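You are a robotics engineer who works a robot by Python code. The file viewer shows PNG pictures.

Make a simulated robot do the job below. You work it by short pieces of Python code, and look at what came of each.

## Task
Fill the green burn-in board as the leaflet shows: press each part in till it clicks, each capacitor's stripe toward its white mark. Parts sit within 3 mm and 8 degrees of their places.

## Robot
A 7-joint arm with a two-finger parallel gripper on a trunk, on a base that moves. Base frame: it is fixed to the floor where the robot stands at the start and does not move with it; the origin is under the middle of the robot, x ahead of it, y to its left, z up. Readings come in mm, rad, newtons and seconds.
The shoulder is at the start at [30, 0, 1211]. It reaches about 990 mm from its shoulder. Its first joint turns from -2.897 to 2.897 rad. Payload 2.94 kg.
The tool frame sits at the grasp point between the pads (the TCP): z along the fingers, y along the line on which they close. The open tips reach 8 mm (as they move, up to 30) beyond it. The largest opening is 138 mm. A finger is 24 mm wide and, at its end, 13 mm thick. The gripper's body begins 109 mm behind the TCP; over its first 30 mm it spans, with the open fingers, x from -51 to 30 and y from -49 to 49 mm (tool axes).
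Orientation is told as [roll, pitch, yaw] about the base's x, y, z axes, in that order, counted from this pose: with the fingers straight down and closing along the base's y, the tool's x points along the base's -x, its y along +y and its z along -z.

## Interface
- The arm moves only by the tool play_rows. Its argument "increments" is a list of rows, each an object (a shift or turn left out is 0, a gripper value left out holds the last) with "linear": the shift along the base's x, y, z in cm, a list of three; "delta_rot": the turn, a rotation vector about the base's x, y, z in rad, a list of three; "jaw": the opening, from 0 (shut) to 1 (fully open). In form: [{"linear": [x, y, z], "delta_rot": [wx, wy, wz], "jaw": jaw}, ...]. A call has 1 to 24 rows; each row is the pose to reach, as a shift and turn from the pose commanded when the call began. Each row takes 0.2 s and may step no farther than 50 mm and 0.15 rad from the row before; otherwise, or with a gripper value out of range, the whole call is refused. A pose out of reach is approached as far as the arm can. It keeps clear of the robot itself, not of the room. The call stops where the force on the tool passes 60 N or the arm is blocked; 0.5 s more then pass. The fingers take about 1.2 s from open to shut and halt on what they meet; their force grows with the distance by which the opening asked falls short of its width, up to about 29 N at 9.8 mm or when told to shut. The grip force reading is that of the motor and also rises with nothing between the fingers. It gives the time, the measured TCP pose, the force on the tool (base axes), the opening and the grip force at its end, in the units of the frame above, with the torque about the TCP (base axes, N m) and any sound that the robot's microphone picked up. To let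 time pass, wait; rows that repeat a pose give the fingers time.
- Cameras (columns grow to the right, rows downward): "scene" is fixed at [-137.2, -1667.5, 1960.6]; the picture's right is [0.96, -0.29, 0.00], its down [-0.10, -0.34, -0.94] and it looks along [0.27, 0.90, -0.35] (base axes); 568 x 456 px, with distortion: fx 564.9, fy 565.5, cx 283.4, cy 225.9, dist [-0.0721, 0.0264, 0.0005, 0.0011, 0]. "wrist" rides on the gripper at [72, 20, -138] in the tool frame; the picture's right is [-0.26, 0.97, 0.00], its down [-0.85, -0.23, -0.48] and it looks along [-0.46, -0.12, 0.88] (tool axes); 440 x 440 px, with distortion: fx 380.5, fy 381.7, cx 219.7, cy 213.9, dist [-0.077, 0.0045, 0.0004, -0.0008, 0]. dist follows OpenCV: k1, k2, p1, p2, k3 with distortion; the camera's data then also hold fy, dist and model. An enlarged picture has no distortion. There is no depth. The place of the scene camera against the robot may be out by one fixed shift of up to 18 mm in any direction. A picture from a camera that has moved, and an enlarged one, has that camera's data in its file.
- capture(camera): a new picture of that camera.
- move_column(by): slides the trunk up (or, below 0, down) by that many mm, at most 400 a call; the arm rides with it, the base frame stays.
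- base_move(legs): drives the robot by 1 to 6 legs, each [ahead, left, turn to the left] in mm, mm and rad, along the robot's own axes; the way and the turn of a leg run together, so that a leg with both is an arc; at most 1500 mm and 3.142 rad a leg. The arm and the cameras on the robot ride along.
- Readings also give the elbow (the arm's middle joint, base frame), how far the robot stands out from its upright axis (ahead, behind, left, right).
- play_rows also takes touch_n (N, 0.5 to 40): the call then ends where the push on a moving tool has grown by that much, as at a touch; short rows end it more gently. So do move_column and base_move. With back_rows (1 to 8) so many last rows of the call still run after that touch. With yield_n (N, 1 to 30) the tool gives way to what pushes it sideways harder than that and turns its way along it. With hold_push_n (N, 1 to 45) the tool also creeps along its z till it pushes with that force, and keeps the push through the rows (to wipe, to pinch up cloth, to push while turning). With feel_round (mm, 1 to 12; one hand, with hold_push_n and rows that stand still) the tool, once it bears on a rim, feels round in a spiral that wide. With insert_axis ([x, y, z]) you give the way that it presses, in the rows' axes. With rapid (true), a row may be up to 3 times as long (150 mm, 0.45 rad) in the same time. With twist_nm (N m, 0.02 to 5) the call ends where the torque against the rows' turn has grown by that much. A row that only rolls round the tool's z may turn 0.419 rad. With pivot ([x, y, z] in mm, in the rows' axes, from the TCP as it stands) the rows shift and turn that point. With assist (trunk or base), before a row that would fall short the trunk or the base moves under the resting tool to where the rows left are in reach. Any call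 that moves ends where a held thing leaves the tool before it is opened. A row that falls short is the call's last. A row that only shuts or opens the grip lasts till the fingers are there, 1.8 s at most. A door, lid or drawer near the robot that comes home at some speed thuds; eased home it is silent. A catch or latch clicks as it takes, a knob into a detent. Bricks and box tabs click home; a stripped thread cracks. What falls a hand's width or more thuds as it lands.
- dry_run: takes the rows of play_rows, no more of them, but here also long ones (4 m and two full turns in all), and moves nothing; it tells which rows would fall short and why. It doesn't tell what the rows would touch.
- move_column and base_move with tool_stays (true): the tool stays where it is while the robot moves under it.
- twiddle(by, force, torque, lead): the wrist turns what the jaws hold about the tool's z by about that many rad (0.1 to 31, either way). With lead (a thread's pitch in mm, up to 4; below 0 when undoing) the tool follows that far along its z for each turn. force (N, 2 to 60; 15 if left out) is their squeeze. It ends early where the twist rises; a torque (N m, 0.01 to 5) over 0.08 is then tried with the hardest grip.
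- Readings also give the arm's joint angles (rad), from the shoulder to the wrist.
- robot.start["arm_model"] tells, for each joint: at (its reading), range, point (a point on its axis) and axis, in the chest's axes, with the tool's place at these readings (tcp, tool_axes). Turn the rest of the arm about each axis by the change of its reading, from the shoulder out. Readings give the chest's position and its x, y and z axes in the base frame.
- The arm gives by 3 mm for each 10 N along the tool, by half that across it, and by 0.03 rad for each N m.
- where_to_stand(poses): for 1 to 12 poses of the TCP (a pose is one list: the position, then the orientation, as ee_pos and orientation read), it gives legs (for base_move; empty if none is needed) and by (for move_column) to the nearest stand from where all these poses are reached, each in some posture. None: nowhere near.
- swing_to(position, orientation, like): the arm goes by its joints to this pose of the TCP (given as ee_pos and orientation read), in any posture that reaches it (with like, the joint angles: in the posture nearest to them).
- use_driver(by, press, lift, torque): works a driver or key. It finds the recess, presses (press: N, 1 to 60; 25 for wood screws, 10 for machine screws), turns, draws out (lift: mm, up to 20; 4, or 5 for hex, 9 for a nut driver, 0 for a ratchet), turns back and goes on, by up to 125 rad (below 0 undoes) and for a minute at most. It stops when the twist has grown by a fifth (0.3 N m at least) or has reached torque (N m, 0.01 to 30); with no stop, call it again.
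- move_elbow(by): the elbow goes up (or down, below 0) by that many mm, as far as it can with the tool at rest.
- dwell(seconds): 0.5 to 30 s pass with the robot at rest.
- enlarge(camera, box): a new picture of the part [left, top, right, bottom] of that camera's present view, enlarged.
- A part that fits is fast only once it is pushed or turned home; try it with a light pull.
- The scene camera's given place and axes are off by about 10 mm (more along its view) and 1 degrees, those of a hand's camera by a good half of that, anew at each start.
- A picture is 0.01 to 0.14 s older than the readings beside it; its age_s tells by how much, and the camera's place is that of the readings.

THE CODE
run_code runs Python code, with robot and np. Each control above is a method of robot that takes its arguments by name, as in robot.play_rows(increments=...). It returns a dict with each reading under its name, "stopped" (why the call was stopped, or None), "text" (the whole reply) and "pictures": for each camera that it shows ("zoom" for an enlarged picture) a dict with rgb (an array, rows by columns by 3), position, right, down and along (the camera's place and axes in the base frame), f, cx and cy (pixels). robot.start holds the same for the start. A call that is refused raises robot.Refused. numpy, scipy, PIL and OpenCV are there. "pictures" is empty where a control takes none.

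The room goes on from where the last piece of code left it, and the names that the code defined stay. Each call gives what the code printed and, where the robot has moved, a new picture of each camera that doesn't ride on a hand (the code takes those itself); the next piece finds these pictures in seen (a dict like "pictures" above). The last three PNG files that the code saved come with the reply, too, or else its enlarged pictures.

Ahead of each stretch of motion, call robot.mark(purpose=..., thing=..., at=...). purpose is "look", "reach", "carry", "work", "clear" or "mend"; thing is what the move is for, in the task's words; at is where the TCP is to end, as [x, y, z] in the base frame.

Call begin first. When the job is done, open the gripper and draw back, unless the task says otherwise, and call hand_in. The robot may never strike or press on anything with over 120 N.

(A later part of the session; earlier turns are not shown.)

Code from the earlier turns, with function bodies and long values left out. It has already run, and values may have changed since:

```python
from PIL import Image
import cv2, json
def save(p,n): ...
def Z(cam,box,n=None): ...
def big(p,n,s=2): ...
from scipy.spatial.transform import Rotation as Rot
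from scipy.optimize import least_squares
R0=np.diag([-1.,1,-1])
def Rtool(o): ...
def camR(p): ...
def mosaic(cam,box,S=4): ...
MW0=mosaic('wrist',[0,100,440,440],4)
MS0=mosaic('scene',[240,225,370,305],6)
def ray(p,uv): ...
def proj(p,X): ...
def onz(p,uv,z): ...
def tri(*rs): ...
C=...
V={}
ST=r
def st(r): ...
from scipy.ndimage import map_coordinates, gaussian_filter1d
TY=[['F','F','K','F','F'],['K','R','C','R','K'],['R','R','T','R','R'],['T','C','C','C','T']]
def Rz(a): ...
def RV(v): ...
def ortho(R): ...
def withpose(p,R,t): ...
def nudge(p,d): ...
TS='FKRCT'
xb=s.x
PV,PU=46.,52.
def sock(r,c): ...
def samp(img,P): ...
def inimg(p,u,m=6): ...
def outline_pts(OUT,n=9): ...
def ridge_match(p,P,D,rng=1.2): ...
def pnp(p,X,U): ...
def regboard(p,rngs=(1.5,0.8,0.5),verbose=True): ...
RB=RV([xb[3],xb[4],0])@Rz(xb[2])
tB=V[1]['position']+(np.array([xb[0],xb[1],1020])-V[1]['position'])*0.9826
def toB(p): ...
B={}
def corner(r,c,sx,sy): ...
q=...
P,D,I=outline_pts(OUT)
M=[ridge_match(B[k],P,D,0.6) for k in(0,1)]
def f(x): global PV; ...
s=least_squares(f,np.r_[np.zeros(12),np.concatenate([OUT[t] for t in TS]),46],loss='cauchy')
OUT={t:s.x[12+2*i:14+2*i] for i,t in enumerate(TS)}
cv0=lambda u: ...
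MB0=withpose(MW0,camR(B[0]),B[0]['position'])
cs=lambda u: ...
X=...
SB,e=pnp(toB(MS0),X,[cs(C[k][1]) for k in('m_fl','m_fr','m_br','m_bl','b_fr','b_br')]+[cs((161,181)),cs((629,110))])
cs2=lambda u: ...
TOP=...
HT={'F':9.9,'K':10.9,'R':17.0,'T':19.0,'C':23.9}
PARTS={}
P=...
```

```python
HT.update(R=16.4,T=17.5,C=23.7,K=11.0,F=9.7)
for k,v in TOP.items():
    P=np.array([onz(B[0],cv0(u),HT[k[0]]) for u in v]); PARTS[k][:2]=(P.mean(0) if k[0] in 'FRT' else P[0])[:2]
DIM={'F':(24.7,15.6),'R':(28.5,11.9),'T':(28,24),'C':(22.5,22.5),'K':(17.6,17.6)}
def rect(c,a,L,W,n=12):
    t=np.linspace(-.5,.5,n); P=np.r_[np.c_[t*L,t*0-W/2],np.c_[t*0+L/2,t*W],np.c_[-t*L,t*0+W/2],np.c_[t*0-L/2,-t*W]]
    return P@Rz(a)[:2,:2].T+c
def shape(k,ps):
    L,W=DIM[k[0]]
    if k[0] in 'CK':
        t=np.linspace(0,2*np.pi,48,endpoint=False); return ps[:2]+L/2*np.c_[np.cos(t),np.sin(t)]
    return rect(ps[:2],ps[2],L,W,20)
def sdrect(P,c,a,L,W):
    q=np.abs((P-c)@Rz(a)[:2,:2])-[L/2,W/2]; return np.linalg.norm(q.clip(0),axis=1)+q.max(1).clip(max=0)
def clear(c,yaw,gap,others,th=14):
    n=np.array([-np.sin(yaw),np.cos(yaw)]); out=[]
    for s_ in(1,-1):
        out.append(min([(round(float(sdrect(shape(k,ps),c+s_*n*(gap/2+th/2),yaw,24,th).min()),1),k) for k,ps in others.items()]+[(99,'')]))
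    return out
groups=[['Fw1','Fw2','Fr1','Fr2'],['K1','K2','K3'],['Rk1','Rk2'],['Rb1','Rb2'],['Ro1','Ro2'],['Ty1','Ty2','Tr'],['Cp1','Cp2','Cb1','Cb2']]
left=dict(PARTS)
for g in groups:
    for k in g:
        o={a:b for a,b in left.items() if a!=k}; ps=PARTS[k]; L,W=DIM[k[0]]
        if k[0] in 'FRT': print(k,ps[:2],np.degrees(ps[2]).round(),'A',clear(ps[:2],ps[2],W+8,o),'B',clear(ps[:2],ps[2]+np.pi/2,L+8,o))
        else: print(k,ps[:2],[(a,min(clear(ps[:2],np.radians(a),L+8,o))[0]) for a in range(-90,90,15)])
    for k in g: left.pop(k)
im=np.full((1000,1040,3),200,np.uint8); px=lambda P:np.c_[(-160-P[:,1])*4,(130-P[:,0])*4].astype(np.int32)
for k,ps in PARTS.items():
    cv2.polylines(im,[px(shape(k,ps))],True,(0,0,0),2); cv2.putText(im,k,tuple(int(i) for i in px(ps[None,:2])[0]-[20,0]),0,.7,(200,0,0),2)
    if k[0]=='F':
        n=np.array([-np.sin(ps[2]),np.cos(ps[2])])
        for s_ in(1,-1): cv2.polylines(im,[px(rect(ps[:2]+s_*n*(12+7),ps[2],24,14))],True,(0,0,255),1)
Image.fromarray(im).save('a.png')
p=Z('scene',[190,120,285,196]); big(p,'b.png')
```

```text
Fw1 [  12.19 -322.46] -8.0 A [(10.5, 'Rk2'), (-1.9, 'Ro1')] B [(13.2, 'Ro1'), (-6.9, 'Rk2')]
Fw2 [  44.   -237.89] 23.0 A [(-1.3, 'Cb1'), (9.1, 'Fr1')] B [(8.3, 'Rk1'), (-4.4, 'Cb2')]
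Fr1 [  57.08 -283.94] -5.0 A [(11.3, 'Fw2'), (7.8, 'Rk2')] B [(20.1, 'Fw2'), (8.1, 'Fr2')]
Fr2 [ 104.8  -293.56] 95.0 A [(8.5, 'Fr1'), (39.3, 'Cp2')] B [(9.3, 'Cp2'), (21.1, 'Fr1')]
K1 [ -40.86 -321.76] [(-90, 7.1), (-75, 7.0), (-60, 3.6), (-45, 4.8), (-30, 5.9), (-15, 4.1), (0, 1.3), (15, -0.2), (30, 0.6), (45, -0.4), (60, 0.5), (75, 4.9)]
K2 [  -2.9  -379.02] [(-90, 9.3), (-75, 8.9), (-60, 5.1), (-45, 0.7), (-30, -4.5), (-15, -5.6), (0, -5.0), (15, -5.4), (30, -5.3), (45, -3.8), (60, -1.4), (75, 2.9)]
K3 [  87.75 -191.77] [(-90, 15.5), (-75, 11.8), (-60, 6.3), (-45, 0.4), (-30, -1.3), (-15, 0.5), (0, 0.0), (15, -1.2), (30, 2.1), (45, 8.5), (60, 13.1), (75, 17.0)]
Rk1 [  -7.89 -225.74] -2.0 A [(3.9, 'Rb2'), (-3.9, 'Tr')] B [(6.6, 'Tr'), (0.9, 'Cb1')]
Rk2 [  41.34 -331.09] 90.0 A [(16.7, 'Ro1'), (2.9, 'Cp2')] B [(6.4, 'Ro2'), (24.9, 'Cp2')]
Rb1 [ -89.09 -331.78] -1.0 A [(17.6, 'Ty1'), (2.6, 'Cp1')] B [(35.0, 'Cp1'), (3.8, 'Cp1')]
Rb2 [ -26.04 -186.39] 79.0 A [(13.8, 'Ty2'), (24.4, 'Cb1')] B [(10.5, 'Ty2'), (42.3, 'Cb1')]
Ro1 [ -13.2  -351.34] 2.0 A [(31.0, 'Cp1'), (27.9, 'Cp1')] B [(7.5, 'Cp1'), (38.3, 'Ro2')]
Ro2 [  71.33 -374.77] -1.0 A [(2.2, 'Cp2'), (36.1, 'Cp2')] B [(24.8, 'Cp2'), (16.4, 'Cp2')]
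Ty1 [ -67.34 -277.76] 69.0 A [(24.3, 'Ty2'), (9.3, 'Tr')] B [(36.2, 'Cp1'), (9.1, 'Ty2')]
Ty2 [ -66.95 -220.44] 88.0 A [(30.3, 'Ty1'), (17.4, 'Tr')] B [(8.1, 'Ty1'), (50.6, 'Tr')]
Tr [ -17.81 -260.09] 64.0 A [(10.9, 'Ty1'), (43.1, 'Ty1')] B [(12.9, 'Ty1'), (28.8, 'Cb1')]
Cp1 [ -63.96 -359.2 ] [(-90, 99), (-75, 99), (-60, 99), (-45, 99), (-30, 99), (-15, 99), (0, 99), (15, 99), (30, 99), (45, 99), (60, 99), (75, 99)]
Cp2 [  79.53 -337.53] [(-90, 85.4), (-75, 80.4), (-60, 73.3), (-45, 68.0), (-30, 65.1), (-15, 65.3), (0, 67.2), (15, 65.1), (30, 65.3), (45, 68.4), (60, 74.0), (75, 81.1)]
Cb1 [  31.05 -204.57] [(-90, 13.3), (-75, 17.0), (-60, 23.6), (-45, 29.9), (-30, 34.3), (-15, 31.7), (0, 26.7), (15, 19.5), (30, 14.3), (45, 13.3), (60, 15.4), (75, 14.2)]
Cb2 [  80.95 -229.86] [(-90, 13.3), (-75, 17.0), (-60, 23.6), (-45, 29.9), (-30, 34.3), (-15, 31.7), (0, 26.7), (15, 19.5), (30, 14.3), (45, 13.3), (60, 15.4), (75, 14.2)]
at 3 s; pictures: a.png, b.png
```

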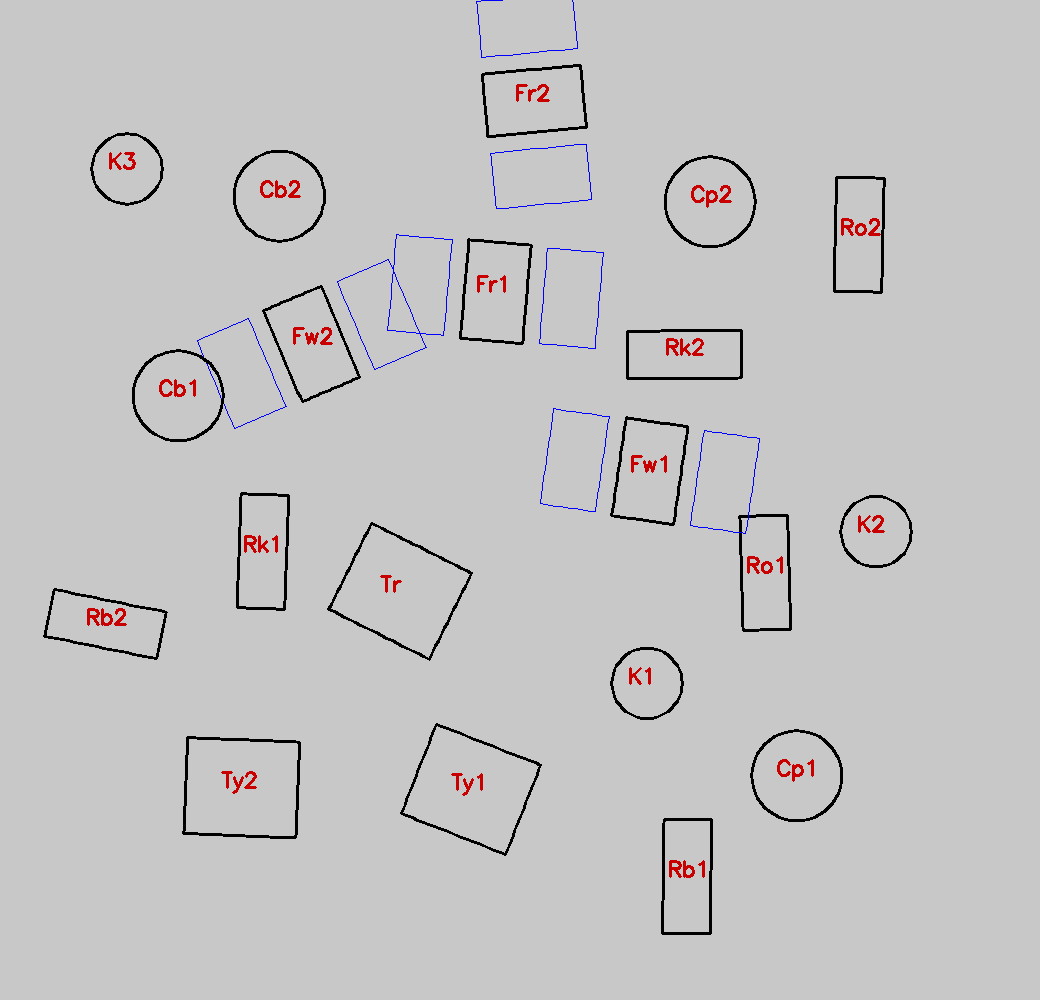

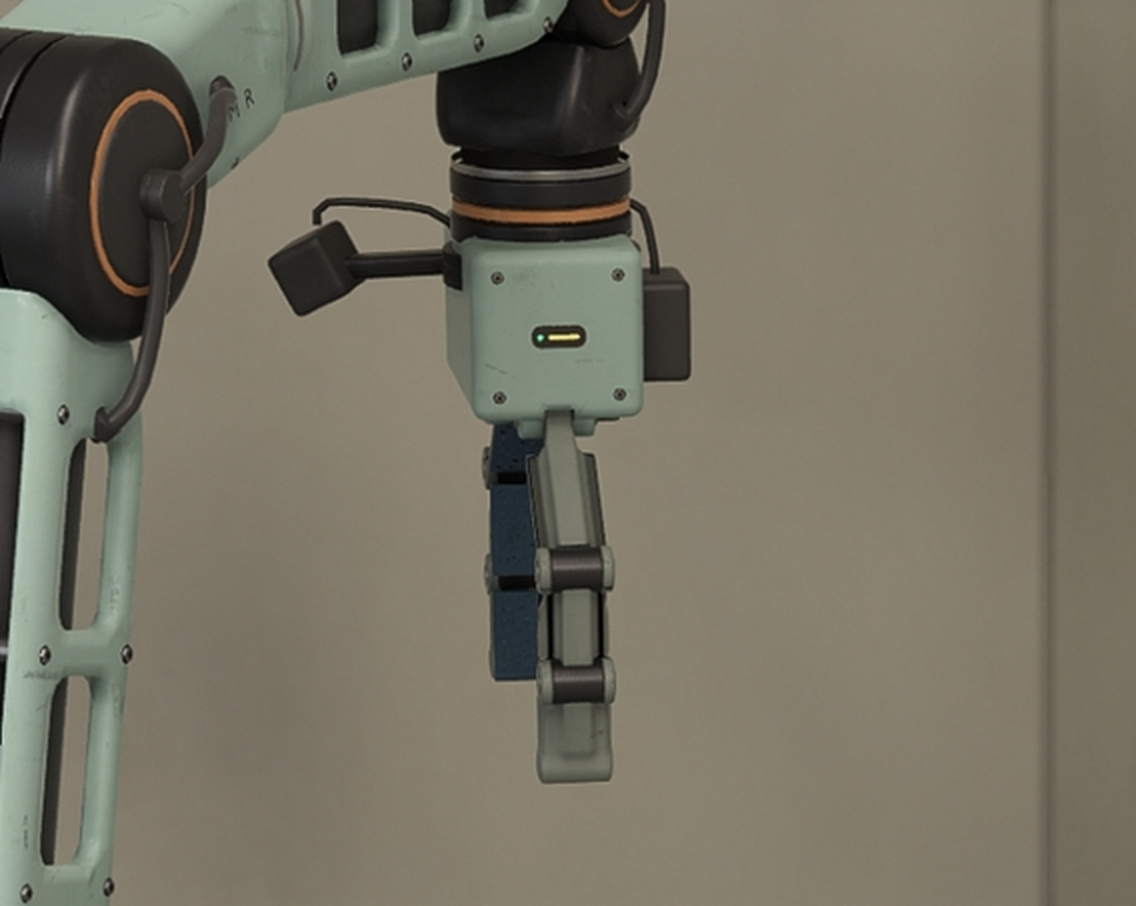

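```python
AM=robot.start['arm_model']
def FK(s):
    q=np.array(s['joint angles'])-AM['at']; R=np.eye(3); t=np.zeros(3)
    for i in range(7):
        a=np.array(AM['axis'][i]); Ri=RV(a/np.linalg.norm(a)*q[i]); pt=np.array(AM['point'][i])
        t=t+R@(pt-Ri@pt); R=R@Ri
    Rc=np.array(s['chest axes']).T
    return Rc@(R@np.array(AM['tcp'])+t)+s['chest position'], ortho(Rc@R@np.array(AM['tool_axes']).T)
def rpy(R): return Rot.from_matrix(R@R0).as_euler('xyz')
print(FK(ST)[0],rpy(FK(ST)[1])*1000)
CMD={'p':np.array([314.5,615.3,1309.8]),'R':Rtool([-0.0275,0.0108,-0.085]),'jaw':1.0}
LOG=[]
def send(Ps,Rs,jaws=None,quiet=False,**kw):
    global ST
    rows=[]
    for i,(p,R) in enumerate(zip(Ps,Rs)):
        d={'linear':((np.array(p)-CMD['p'])/10).tolist(),'delta_rot':Rot.from_matrix(R@CMD['R'].T).as_rotvec().tolist()}
        if jaws is not None and jaws[i] is not None: d['jaw']=float(jaws[i])
        rows.append(d)
    r=robot.play_rows(increments=rows,**kw); ST=st(r)
    CMD['p']=np.array(Ps[-1],float); CMD['R']=Rs[-1]
    for d in rows: CMD['jaw']=d.get('jaw',CMD['jaw'])
    LOG.append((dict(CMD),ST)); fp,fR=FK(ST)
    if not quiet:
        print('t',r['t'],'cmd',CMD['p'],rpy(CMD['R'])*1e3,'ee',r['ee_pos'],r['orientation'],'fk',fp,rpy(fR)*1e3,'F',r['ft_force'],'T',r['torque'],'gap',r['finger_gap'],r['grasp_force'],'chest',r['chest position'],'stop',r['stopped'])
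        ex=[l for l in r['text'].split('\n') if l.split(':')[0] not in robot.start]
        if ex: print('   >>',ex)
    return r
def line(p,R=None,jaw=None,n=None,vmax=42,wmax=0.135,**kw):
    p=np.array(p,float); R=CMD['R'] if R is None else R; rv=Rot.from_matrix(R@CMD['R'].T).as_rotvec(); d=p-CMD['p']
    if n is None:
        m=max(np.linalg.norm(d)/vmax,np.linalg.norm(rv)/wmax); n=max(2,int(np.ceil(m+2)))
    v=np.minimum(1,np.minimum(np.arange(1,n+1),np.arange(n,0,-1))/3.); s=np.cumsum(v)/v.sum()
    return send([CMD['p']+d*x for x in s],[RV(rv*x)@CMD['R'] for x in s],None if jaw is None else [jaw]*n,**kw)
def W(X): return RB@np.array(X,float)+tB
g=W([*PARTS['Fr2'][:2],25]); print(g)
robot.mark(purpose='reach',thing='red filter',at=g.round().tolist())
r=line([450,440,1225],Rtool([0,0,-0.95]),jaw=24/138)
V[2]=mosaic('wrist',[0,0,440,440],4); V[2]['st']=ST; V[2]['cmd']=dict(CMD); save(V[2],'a.png')
```

```text
[ 315.9   614.58 1310.04] [-27.97  11.2  -88.36]
[ 638.02  193.59 1050.12]
t 5.6 cmd [ 450.  440. 1225.] [   0.    0. -950.] ee [449.0, 439.0, 1226.5] [0.0, 0.001, -0.956] fk [ 449.1   438.6  1225.47] [  -1.5     0.91 -955.28] F [-0.7, -0.7, 0.2] T [0.02, -0.02, 0.02] gap 24.3 0.0 chest [25.2, 289.1, 1211.3] stop None
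   >> ["joints allow a turn about the tool's z of: [1.745, -4.363]"]
at 6 s; pictures: scene, a.png
```

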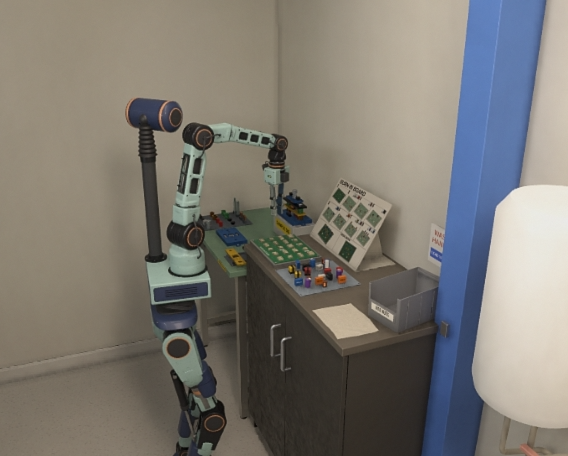

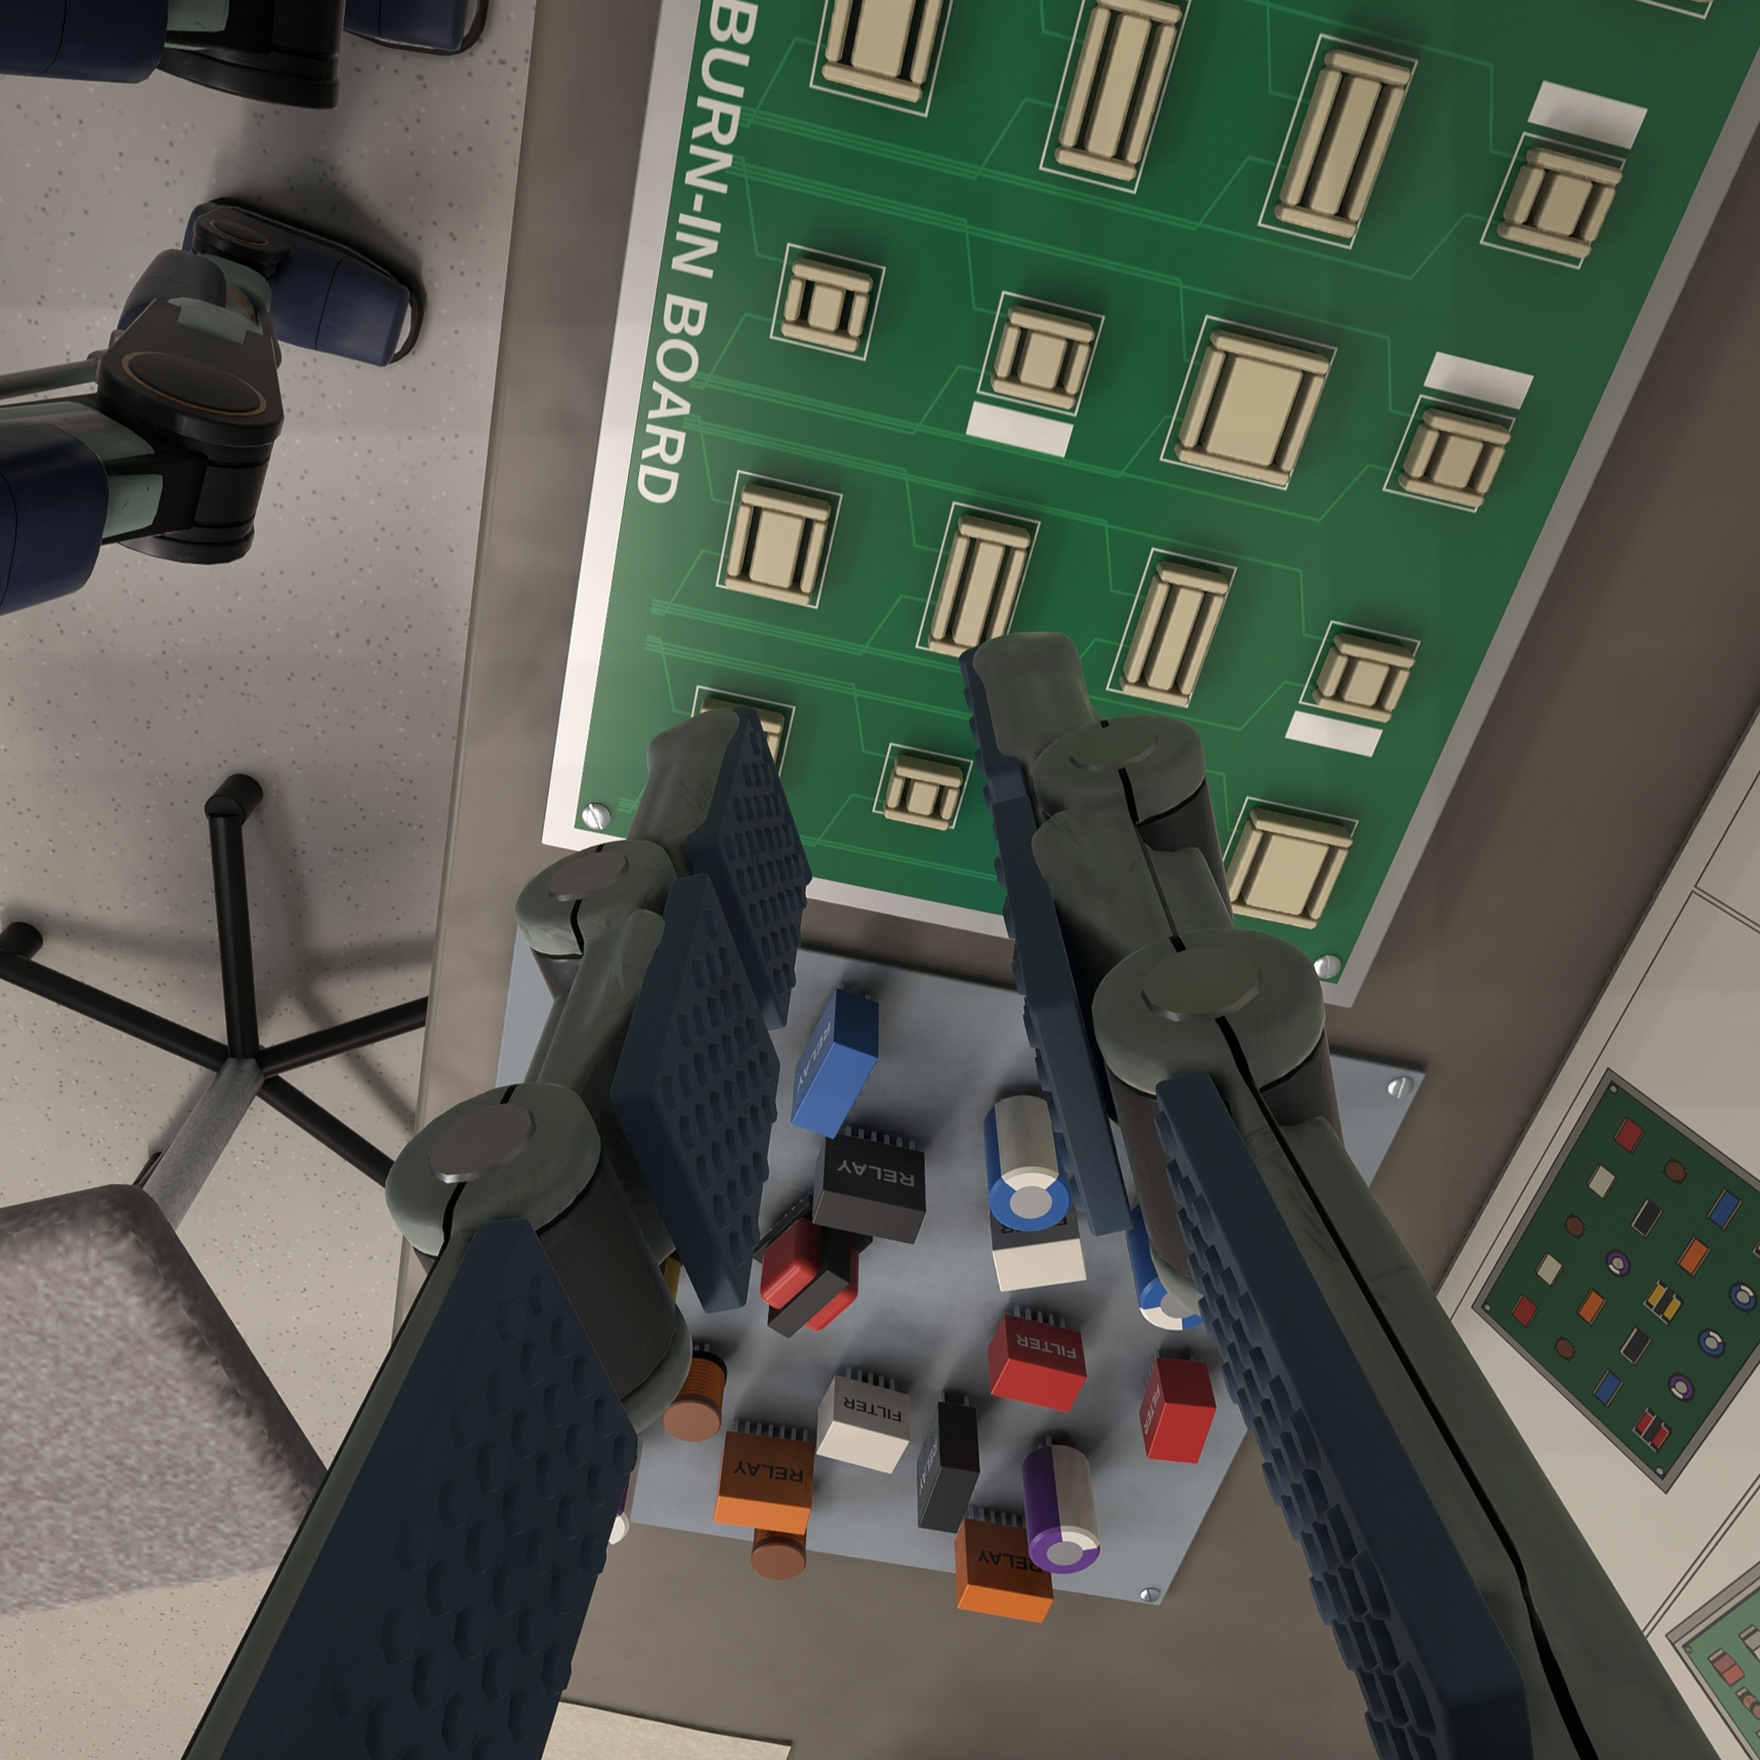

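```python
q,e=pnp(toB(V[2]),[corner(0,2,-1,1),corner(0,2,1,-1),corner(2,2,-1,1),corner(2,2,1,-1),corner(3,1,-1,-1),corner(3,3,1,1),corner(0,3,-1,-1),corner(1,4,-1,1)],[(788,245),(866,359),(1206,318),(1286,489),(1481,243),(1420,641),(717,585),(890,745)]); print(e)
B[2]=regboard(q)
for k in range(3):
    fp,fR=FK(V[k]['st'])
    print(k,W(B[k]['position']),V[k]['position'],Rot.from_matrix(RB@camR(B[k])@camR(V[k]).T).as_rotvec()*1000,'mount',fR.T@(V[k]['position']-fp),Rot.from_matrix(fR.T@camR(V[k])).as_rotvec()*1000)
def gam(a,g=0.6): return (255*(a/255.)**g).astype(np.uint8)
def crop(p,box,n,s=3,g=0.7,grid=50):
    a=gam(p['rgb'][box[1]:box[3],box[0]:box[2]],g); a=cv2.resize(a,None,fx=s,fy=s,interpolation=cv2.INTER_CUBIC); Image.fromarray(a).save(n)
crop(V[2],[500,600,1300,1350],'a.png',2,0.55)
crop(MW0,[0,480,400,960],'b.png',2,0.55)
crop(MW0,[1460,130,1760,630],'c.png',2,0.55)
```

```text
[ 0.81 -0.34 -1.49  0.56  1.01 -1.15 -0.49  0.77 -0.27 -0.46 -0.51  0.89  0.03  0.66  0.94 -0.84]
regboard n 374 rms 0.2
0 [ 220.16  356.84 1444.35] [ 219.2  356.6 1446.9] [ 1.43  1.91 -0.72] mount [  74.93   20.12 -136.79] [-348.04 -456.44 1792.42]
1 [ 245.58  645.85 1445.83] [ 245.7  645.1 1446.5] [-1.22 -1.36 -0.92] mount [  74.15   20.4  -136.26] [-347.11 -452.8  1793.  ]
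2 [ 425.52  513.68 1360.59] [ 422.4  510.5 1362.9] [ 1.78  8.28 -0.26] mount [  74.24   19.5  -137.39] [-350.52 -453.12 1794.87]
at 6 s; pictures: a.png, b.png, c.png
```

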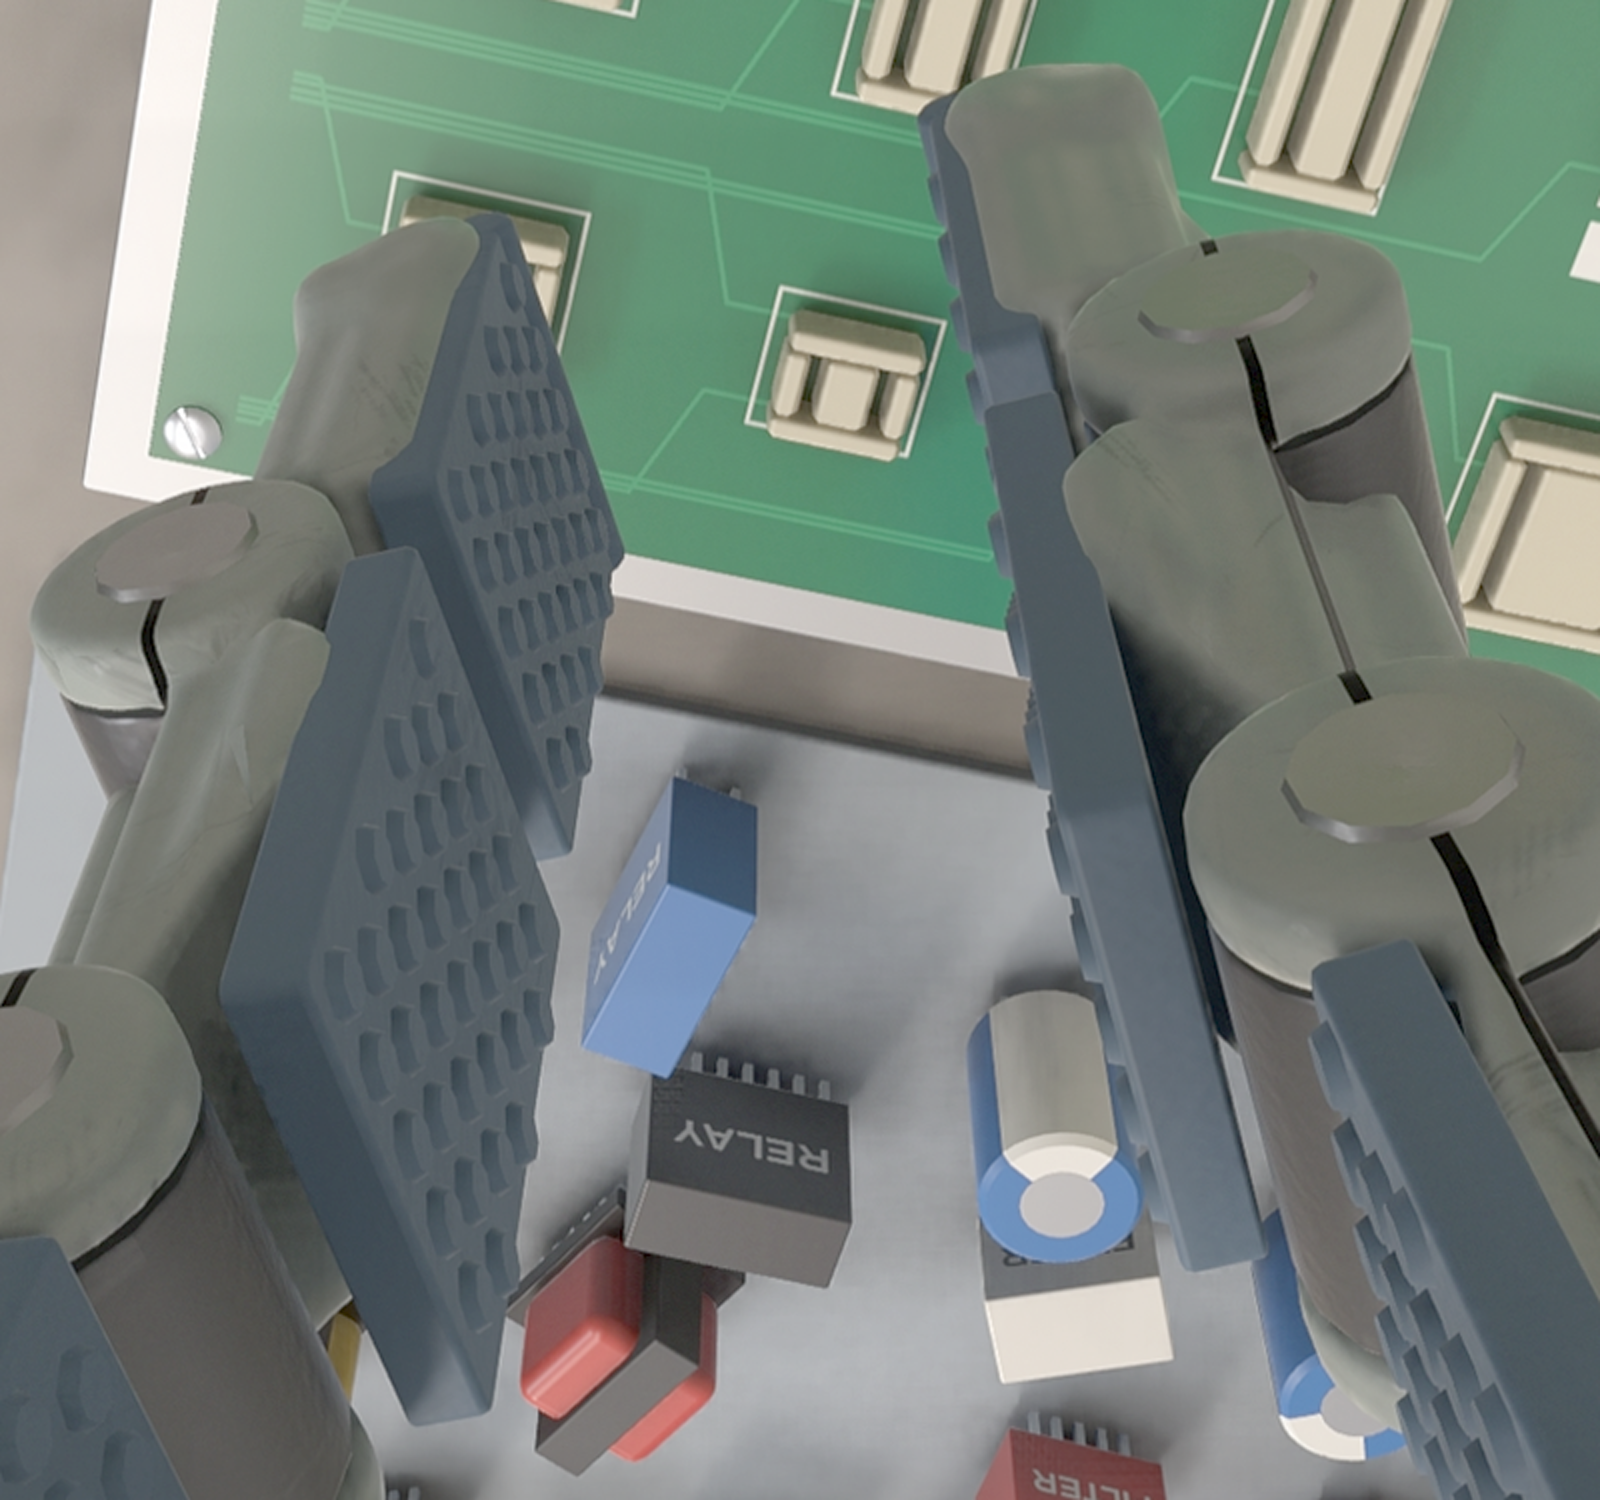

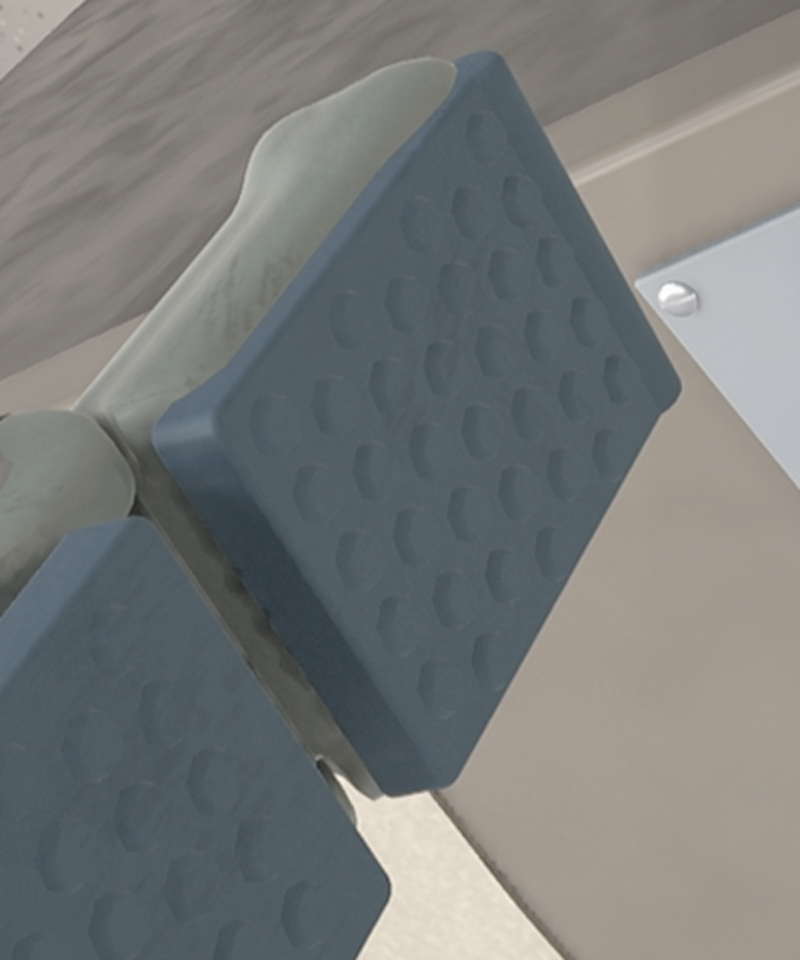

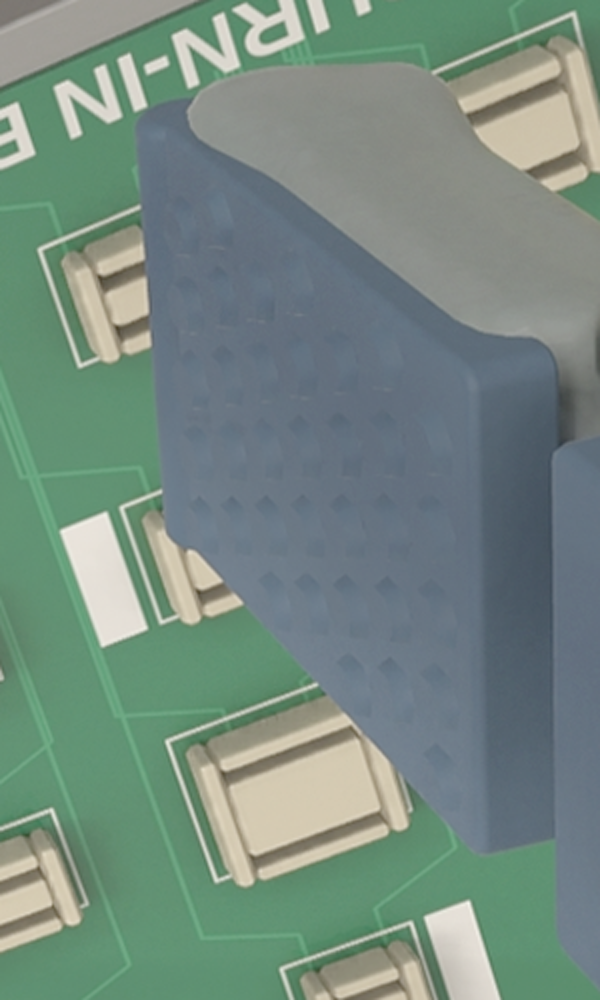

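```python
Rm0=RV(np.array([-348.5,-454,1793.4])/1000); tm0=np.array([73.8,20.1,-137.])
c2=lambda u,o:(np.array(u,float)+.5)/2-.5+o
FO=[(MW0,0,-1,1,0,c2((497,48),[0,480])),(MW0,0,-1,-1,0,c2((685,392),[0,480])),(MW0,0,-1,1,1,c2((212,420),[0,480])),(MW0,0,-1,-1,1,c2((450,793),[0,480])),
(MW0,0,1,1,0,c2((136,110),[1460,130])),(MW0,0,1,-1,0,c2((166,540),[1460,130])),(MW0,0,1,1,1,c2((474,360),[1460,130])),(MW0,0,1,-1,1,c2((481,857),[1460,130])),
(V[2],1,-1,1,0,c2((507,210),[500,600])),(V[2],1,-1,-1,0,c2((627,557),[500,600])),(V[2],1,-1,1,1,c2((432,482),[500,600])),(V[2],1,-1,-1,1,c2((568,855),[500,600])),(V[2],1,1,1,0,c2((917,108),[500,600])),(V[2],1,1,1,1,c2((978,352),[500,600]))]
def fres(Rm,tm,y):
    w,g2,zt,Lp,dg,dw=y; res=[]
    for p,cl,sy,sx,pr,u in FO:
        X=[sx*(w+pr*dw),sy*(g2+pr*dg+(0 if cl else 56.9)),(zt if cl else 8)-pr*Lp]
        res.append((proj(withpose(p,Rm,tm),X)-u)/2.5)
    return np.concatenate(res)
def toolpose(s):
    fp,fR=FK(s); e=np.array(s['ee_pos']); dv=Rot.from_matrix(Rtool(s['orientation'])@fR.T).as_rotvec()
    return fp+0.3*(e-fp),RV(0.3*dv)@fR
RB0,tB0=RB.copy(),tB.copy()
def handeye(keys,verbose=True):
    global RB,tB,Rm,tm,FY
    def f(x):
        Rm=RV(x[3:6])@Rm0; tm=tm0+x[:3]; RBn=RV(x[9:12])@Rz(0.1213); tBn=tB0+x[6:9]
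        res=[fres(Rm,tm,x[12:]),x[:3]/6,x[3:6]/.01,x[9:11]/.002]
        for k in keys:
            p,R=TP[k]; Rc=RBn@camR(B[k])@Rm.T; pc=RBn@B[k]['position']+tBn-Rc@tm
            res+= [(pc-p)/.6,Rot.from_matrix(Rc@R.T).as_rotvec()/.0015]
        return np.concatenate(res)
    TP={k:toolpose(B[k]['st']) for k in keys}
    s=least_squares(f,np.r_[np.zeros(12),12,12,29,30,0,0],loss='soft_l1',f_scale=2); x=s.x
    Rm=RV(x[3:6])@Rm0; tm=tm0+x[:3]; RB=RV(x[9:12])@Rz(0.1213); tB=tB0+x[6:9]; FY=x[12:]
    if verbose:
        sd=np.sqrt(np.diag(np.linalg.inv(s.jac.T@s.jac)))
        print('tm',tm,x[3:6]*1e3,'tB',tB,x[9:12]*1e3,'fing',FY,'sd',sd[:3],sd[6:9]); print(s.fun[:28]); print(s.fun[36:].reshape(-1,6)*[.6,.6,.6,1.5,1.5,1.5])
handeye([0,1,2])
```

```text
tm [  75.63   21.4  -136.83] [ 7.11 -0.72  4.46] tB [ 496.7   469.4  1029.72] [ 0.97  0.28 -3.5 ] fing [12.19 12.4  28.73 32.4   1.52 -0.34] sd [0.29 0.28 0.45] [0.55 0.56 0.57]
[ 0.14  0.17  0.28  0.16 -0.12 -0.25 -0.01 -0.75 -0.24  0.16  0.22 -0.36 -0.18  2.17  0.5  -0.33  0.09  0.16 -0.19  0.38 -0.54 -0.31  0.42  1.01 -0.   -0.42
 -0.39 -1.08]
[[-0.73 -0.28  0.02 -0.35 -0.03  0.8 ]
 [ 0.19  0.05  0.11 -0.45  0.   -0.24]
 [ 0.46  0.23 -0.13  0.04 -0.01 -0.12]]
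at 6 s; pictures: none, as the robot has not moved
```

```python
GEO={'F':np.array([24.7,15.6,18.5]),'R':np.array([28.5,11.9,25.]),'K':np.array([8.8,20.]),'C':np.array([11.25,5.9,33.]),'T':np.array([28,7.6,23.5,28,24,26.5])}
def solids(t,g=None):
    g=GEO[t] if g is None else g
    if t in 'FR': return [('b',np.array([-g[0]/2,-g[1]/2,-g[2]]),np.array([g[0]/2,g[1]/2,0]))]
    if t=='K': return [('c',g[0],-g[1],0)]
    if t=='C': return [('c',g[0],-g[2],-1),('c',g[0]-1.2,-1.2,0)]
    return [('b',np.array([-g[0]/2,-g[1]/2,-g[2]]),np.array([g[0]/2,g[1]/2,0])),('b',np.array([-g[3]/2,-g[4]/2,-g[5]]),np.array([g[3]/2,g[4]/2,-g[2]])),('b',np.array([-10.3,-12,-g[2]+1]),np.array([10.3,12,-1.5]))]
def hit(sol,P,c,eps):
    d=c-P
    with np.errstate(all='ignore'):
        if sol[0]=='b':
            t1=(sol[1]+eps-P)/d; t2=(sol[2]-eps-P)/d; lo=np.minimum(t1,t2).max(1); hi=np.maximum(t1,t2).min(1)
        else:
            a=(d[:,:2]**2).sum(1); b=(P[:,:2]*d[:,:2]).sum(1); cc=(P[:,:2]**2).sum(1)-(sol[1]-eps)**2; q=np.sqrt(b*b-a*cc)
            z1=(sol[2]+eps-P[:,2])/d[:,2]; z2=(sol[3]-eps-P[:,2])/d[:,2]
            lo=np.maximum((-b-q)/a,np.minimum(z1,z2)); hi=np.minimum((-b+q)/a,np.maximum(z1,z2))
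        return (lo<hi)&(hi>0)&(lo<1)
def boxedges(lo,hi,n=12):
    P=[];D=[];t=np.linspace(.08,.92,n)
    for a in range(3):
        b,c=(a+1)%3,(a+2)%3
        for u in(lo[b],hi[b]):
            for v in(lo[c],hi[c]):
                q=np.zeros((n,3)); q[:,a]=lo[a]+t*(hi[a]-lo[a]); q[:,b]=u; q[:,c]=v; P.append(q); D.append(np.tile(np.eye(3)[a],(n,1)))
    return P,D
STRIPE=[np.radians(45)]
def edges(t,c,g=None):
    g=GEO[t] if g is None else g; P=[];D=[]
    def circ(r,z,n=48):
        a=np.linspace(0,2*np.pi,n,endpoint=False); P.append(np.c_[r*np.cos(a),r*np.sin(a),a*0+z]); D.append(np.c_[-np.sin(a),np.cos(a),a*0])
    def seg(a,b,n=14):
        a=np.array(a,float);b=np.array(b,float); P.append(np.linspace(a,b,n)); D.append(np.tile((b-a)/np.linalg.norm(b-a),(n,1)))
    if t in 'FRT':
        for s_ in solids(t,g)[:2]:
            a,b=boxedges(s_[1],s_[2]); P+=a; D+=b
    elif t=='K':
        circ(g[0],0); circ(g[0],-g[1])
    else:
        circ(g[1],0); az=np.arctan2(c[1],c[0]); da=np.arccos(min(1,g[0]/np.hypot(c[0],c[1])))
        for a in(az+da,az-da,STRIPE[0],-STRIPE[0]):
            e=np.array([np.cos(a),np.sin(a),0]); seg(e*g[0]+[0,0,-3],e*g[0]+[0,0,-g[2]+3])
        for a in(STRIPE[0],-STRIPE[0]):
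            e=np.array([np.cos(a),np.sin(a),0]); seg(e*6.6,e*9.6,8)
    return np.concatenate(P),np.concatenate(D)
def tipz(gap): return 28.7+ (24.3-gap)*0.035 if gap<60 else 8
def finger_solids(gap):
    g=gap/2; z=tipz(gap); out=[]
    for lo,hi in [((-12.5,g-.2,z-34),(12.5,g+14,z+.2)),((-16.5,g+3,z-48),(16.5,g+21,z-28)),((-13,g+1,z-78),(13,g+20,z-40)),((-17,g+3,z-92),(17,g+23,z-70)),((-13,g+1,z-140),(13,g+30,z-82))]:
        out+=[('b',np.array(lo),np.array(hi)),('b',np.array([lo[0],-hi[1],lo[2]]),np.array([hi[0],-lo[1],hi[2]]))]
    return out
PLACED={}
def ppose(k):
    if k in PLACED: return PLACED[k]
    ps=PARTS[k]; return Rz(ps[2]),np.array([ps[0],ps[1],HT[k[0]]])
def toolB(p):
    R=camR(p)@Rm.T; return p['position']-R@tm,R
def visible(p,X,poses,own=None):
    ok=inimg(p,proj(p,X),14)&((X-p['position'])@p['along']>40)
    for k,(R,t) in poses.items():
        for s_ in solids(k[0]): ok&=~hit(s_,(X-t)@R,(p['position']-t)@R,0.12 if k==own else -0.8)
    t,R=toolB(p)
    for s_ in finger_solids(p['st']['finger_gap']): ok&=~hit(s_,(X-t)@R,tm,-0.3)
    return ok
def edge_match(p,X,D,rng,thr=1.5):
    u=proj(p,X); t=proj(p,X+.1*D)-u; t/=np.linalg.norm(t,axis=1)[:,None]+1e-9; n=np.c_[-t[:,1],t[:,0]]
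    ss=np.arange(-rng-3,rng+3.01,.5); U=u[:,None]+ss[None,:,None]*n[:,None]
    S=sum(samp(p['rgb'],U+k*t[:,None]) for k in(-2,-1,0,1,2))/5; S=16*np.sqrt(S)
    G=np.linalg.norm(gaussian_filter1d(S,2,axis=1,order=1),axis=2)*2
    pk=(G[:,1:-1]>=G[:,:-2])&(G[:,1:-1]>G[:,2:])&(np.abs(ss[1:-1])<=rng)
    sc=np.sqrt(G[:,1:-1])*pk*np.exp(-.5*(ss[1:-1]/rng)**2); j=sc.argmax(1)+1; i=np.arange(len(X))
    a,b,c=G[i,j-1],G[i,j],G[i,j+1]; off=ss[j]+.25*(a-c)/(a-2*b+c-1e-9)
    return (sc.max(1)>0)&(b>thr),u+off[:,None]*n,n
def part_obs(p,k,poses,rng):
    R,t=poses[k]; c=(p['position']-t)@R; P,D=edges(k[0],c); X=P@R.T+t; idx=np.where(visible(p,X,poses,k))[0]
    if len(idx)==0: return idx,np.zeros((0,2)),np.zeros((0,2)),c
    ok,u,n=edge_match(p,X[idx],D[idx]@R.T,rng); return idx[ok],u[ok],n[ok],c
def overlay(p,poses,name,box=None,s=1,g=0.7,extra=None):
    box=box or [0,0,p['rgb'].shape[1],p['rgb'].shape[0]]; box=[max(0,int(b)) for b in box]
    a=cv2.resize(gam(p['rgb'][box[1]:box[3],box[0]:box[2]],g),None,fx=s,fy=s,interpolation=cv2.INTER_CUBIC)
    def dots(X,col):
        for u in (proj(p,X)-box[:2]+.5)*s-.5:
            if np.abs(u).max()<9000: cv2.circle(a,(int(round(u[0]*16)),int(round(u[1]*16))),20,col,-1,cv2.LINE_AA,4)
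    for k,(R,t) in poses.items():
        P,D=edges(k[0],(p['position']-t)@R); X=P@R.T+t; dots(X[visible(p,X,poses,k)],(0,255,0))
    if extra is not None: dots(np.array(extra),(255,0,255))
    Image.fromarray(a).save(name)
def refine_type(t,keys,rngs=(6,4,3),geo=True):
    ks=[k for k in PARTS if k[0]==t and any(k in B[v]['mat'] for v in keys)]
    for rng in rngs:
        O=[(v,k,part_obs(B[v],k,{a:(Rz(PARTS[a][2]),np.r_[PARTS[a][:2],HT[a[0]]]) for a in B[v]['mat']},rng)) for v in keys for k in ks if k in B[v]['mat']]
        x0=np.r_[np.concatenate([PARTS[k] for k in ks]),HT[t],GEO[t],STRIPE[0]]; m=3*len(ks)
        def f(x):
            res=[(x-x0)*np.r_[np.ones(m)*.3,np.ones(len(x0)-m)*(.3 if geo else 1e3)]]; STRIPE[0]=x[-1]
            for v,k,(idx,u,n,c) in O:
                i=3*ks.index(k); X=edges(t,c,x[m+1:-1])[0][idx]@Rz(x[i+2]).T+[x[i],x[i+1],x[m]]; res.append(((proj(B[v],X)-u)*n).sum(1))
            return np.concatenate(res)
        s=least_squares(f,x0,loss='cauchy',f_scale=1.)
        for i,k in enumerate(ks): PARTS[k]=s.x[3*i:3*i+3]
        HT[t]=s.x[m]; GEO[t]=s.x[m+1:-1]; STRIPE[0]=s.x[-1]
    print(t,'top',round(HT[t],2),GEO[t],'n',len(s.fun),'med',np.median(np.abs(s.fun)).round(2),{k:np.r_[PARTS[k][:2],np.degrees(PARTS[k][2])].round(2).tolist() for k in ks})
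for v in B: B[v]['mat']=list(PARTS)
for t in 'FRKCT': refine_type(t,[0,1,2])
print(np.degrees(STRIPE))
overlay(B[0],{k:ppose(k) for k in PARTS},'a.png',[200,650,1350,1550],1.5)
overlay(B[2],{k:ppose(k) for k in PARTS},'b.png',[600,950,1300,1650],2)
```

```text
F top 9.86 [24.76 15.76 17.68] n 792 med 0.26 {'Fw1': [11.76, -322.36, -7.46], 'Fw2': [44.0, -238.03, 23.92], 'Fr1': [56.83, -284.04, -5.21], 'Fr2': [104.68, -293.74, 95.48]}
R top 16.88 [28.77 12.32 24.58] n 1098 med 0.28 {'Rb1': [-89.54, -331.58, -0.43], 'Rb2': [-26.64, -186.22, 79.0], 'Rk1': [-8.36, -225.64, -2.62], 'Rk2': [40.88, -330.99, 89.87], 'Ro1': [-13.56, -351.18, 1.8], 'Ro2': [70.82, -374.6, -1.81]}
K top 11.49 [ 8.96 19.36] n 334 med 0.17 {'K1': [-41.32, -321.28, -1.52], 'K2': [-3.27, -378.55, 7.1], 'K3': [87.14, -191.43, -4.63]}
C top 24.2 [11.04  5.56 32.7 ] n 783 med 0.2 {'Cp1': [-64.05, -358.8, -1.91], 'Cp2': [79.1, -337.12, 70.34], 'Cb1': [30.77, -204.32, 106.77], 'Cb2': [80.56, -229.7, -110.98]}
T top 17.98 [27.81  7.84 22.18 27.68 23.52 25.51] n 659 med 0.28 {'Ty1': [-67.61, -277.64, 68.52], 'Ty2': [-67.26, -220.35, 87.24], 'Tr': [-18.02, -260.03, 63.65]}
[42.75]
at 6 s; pictures: a.png, b.png
```

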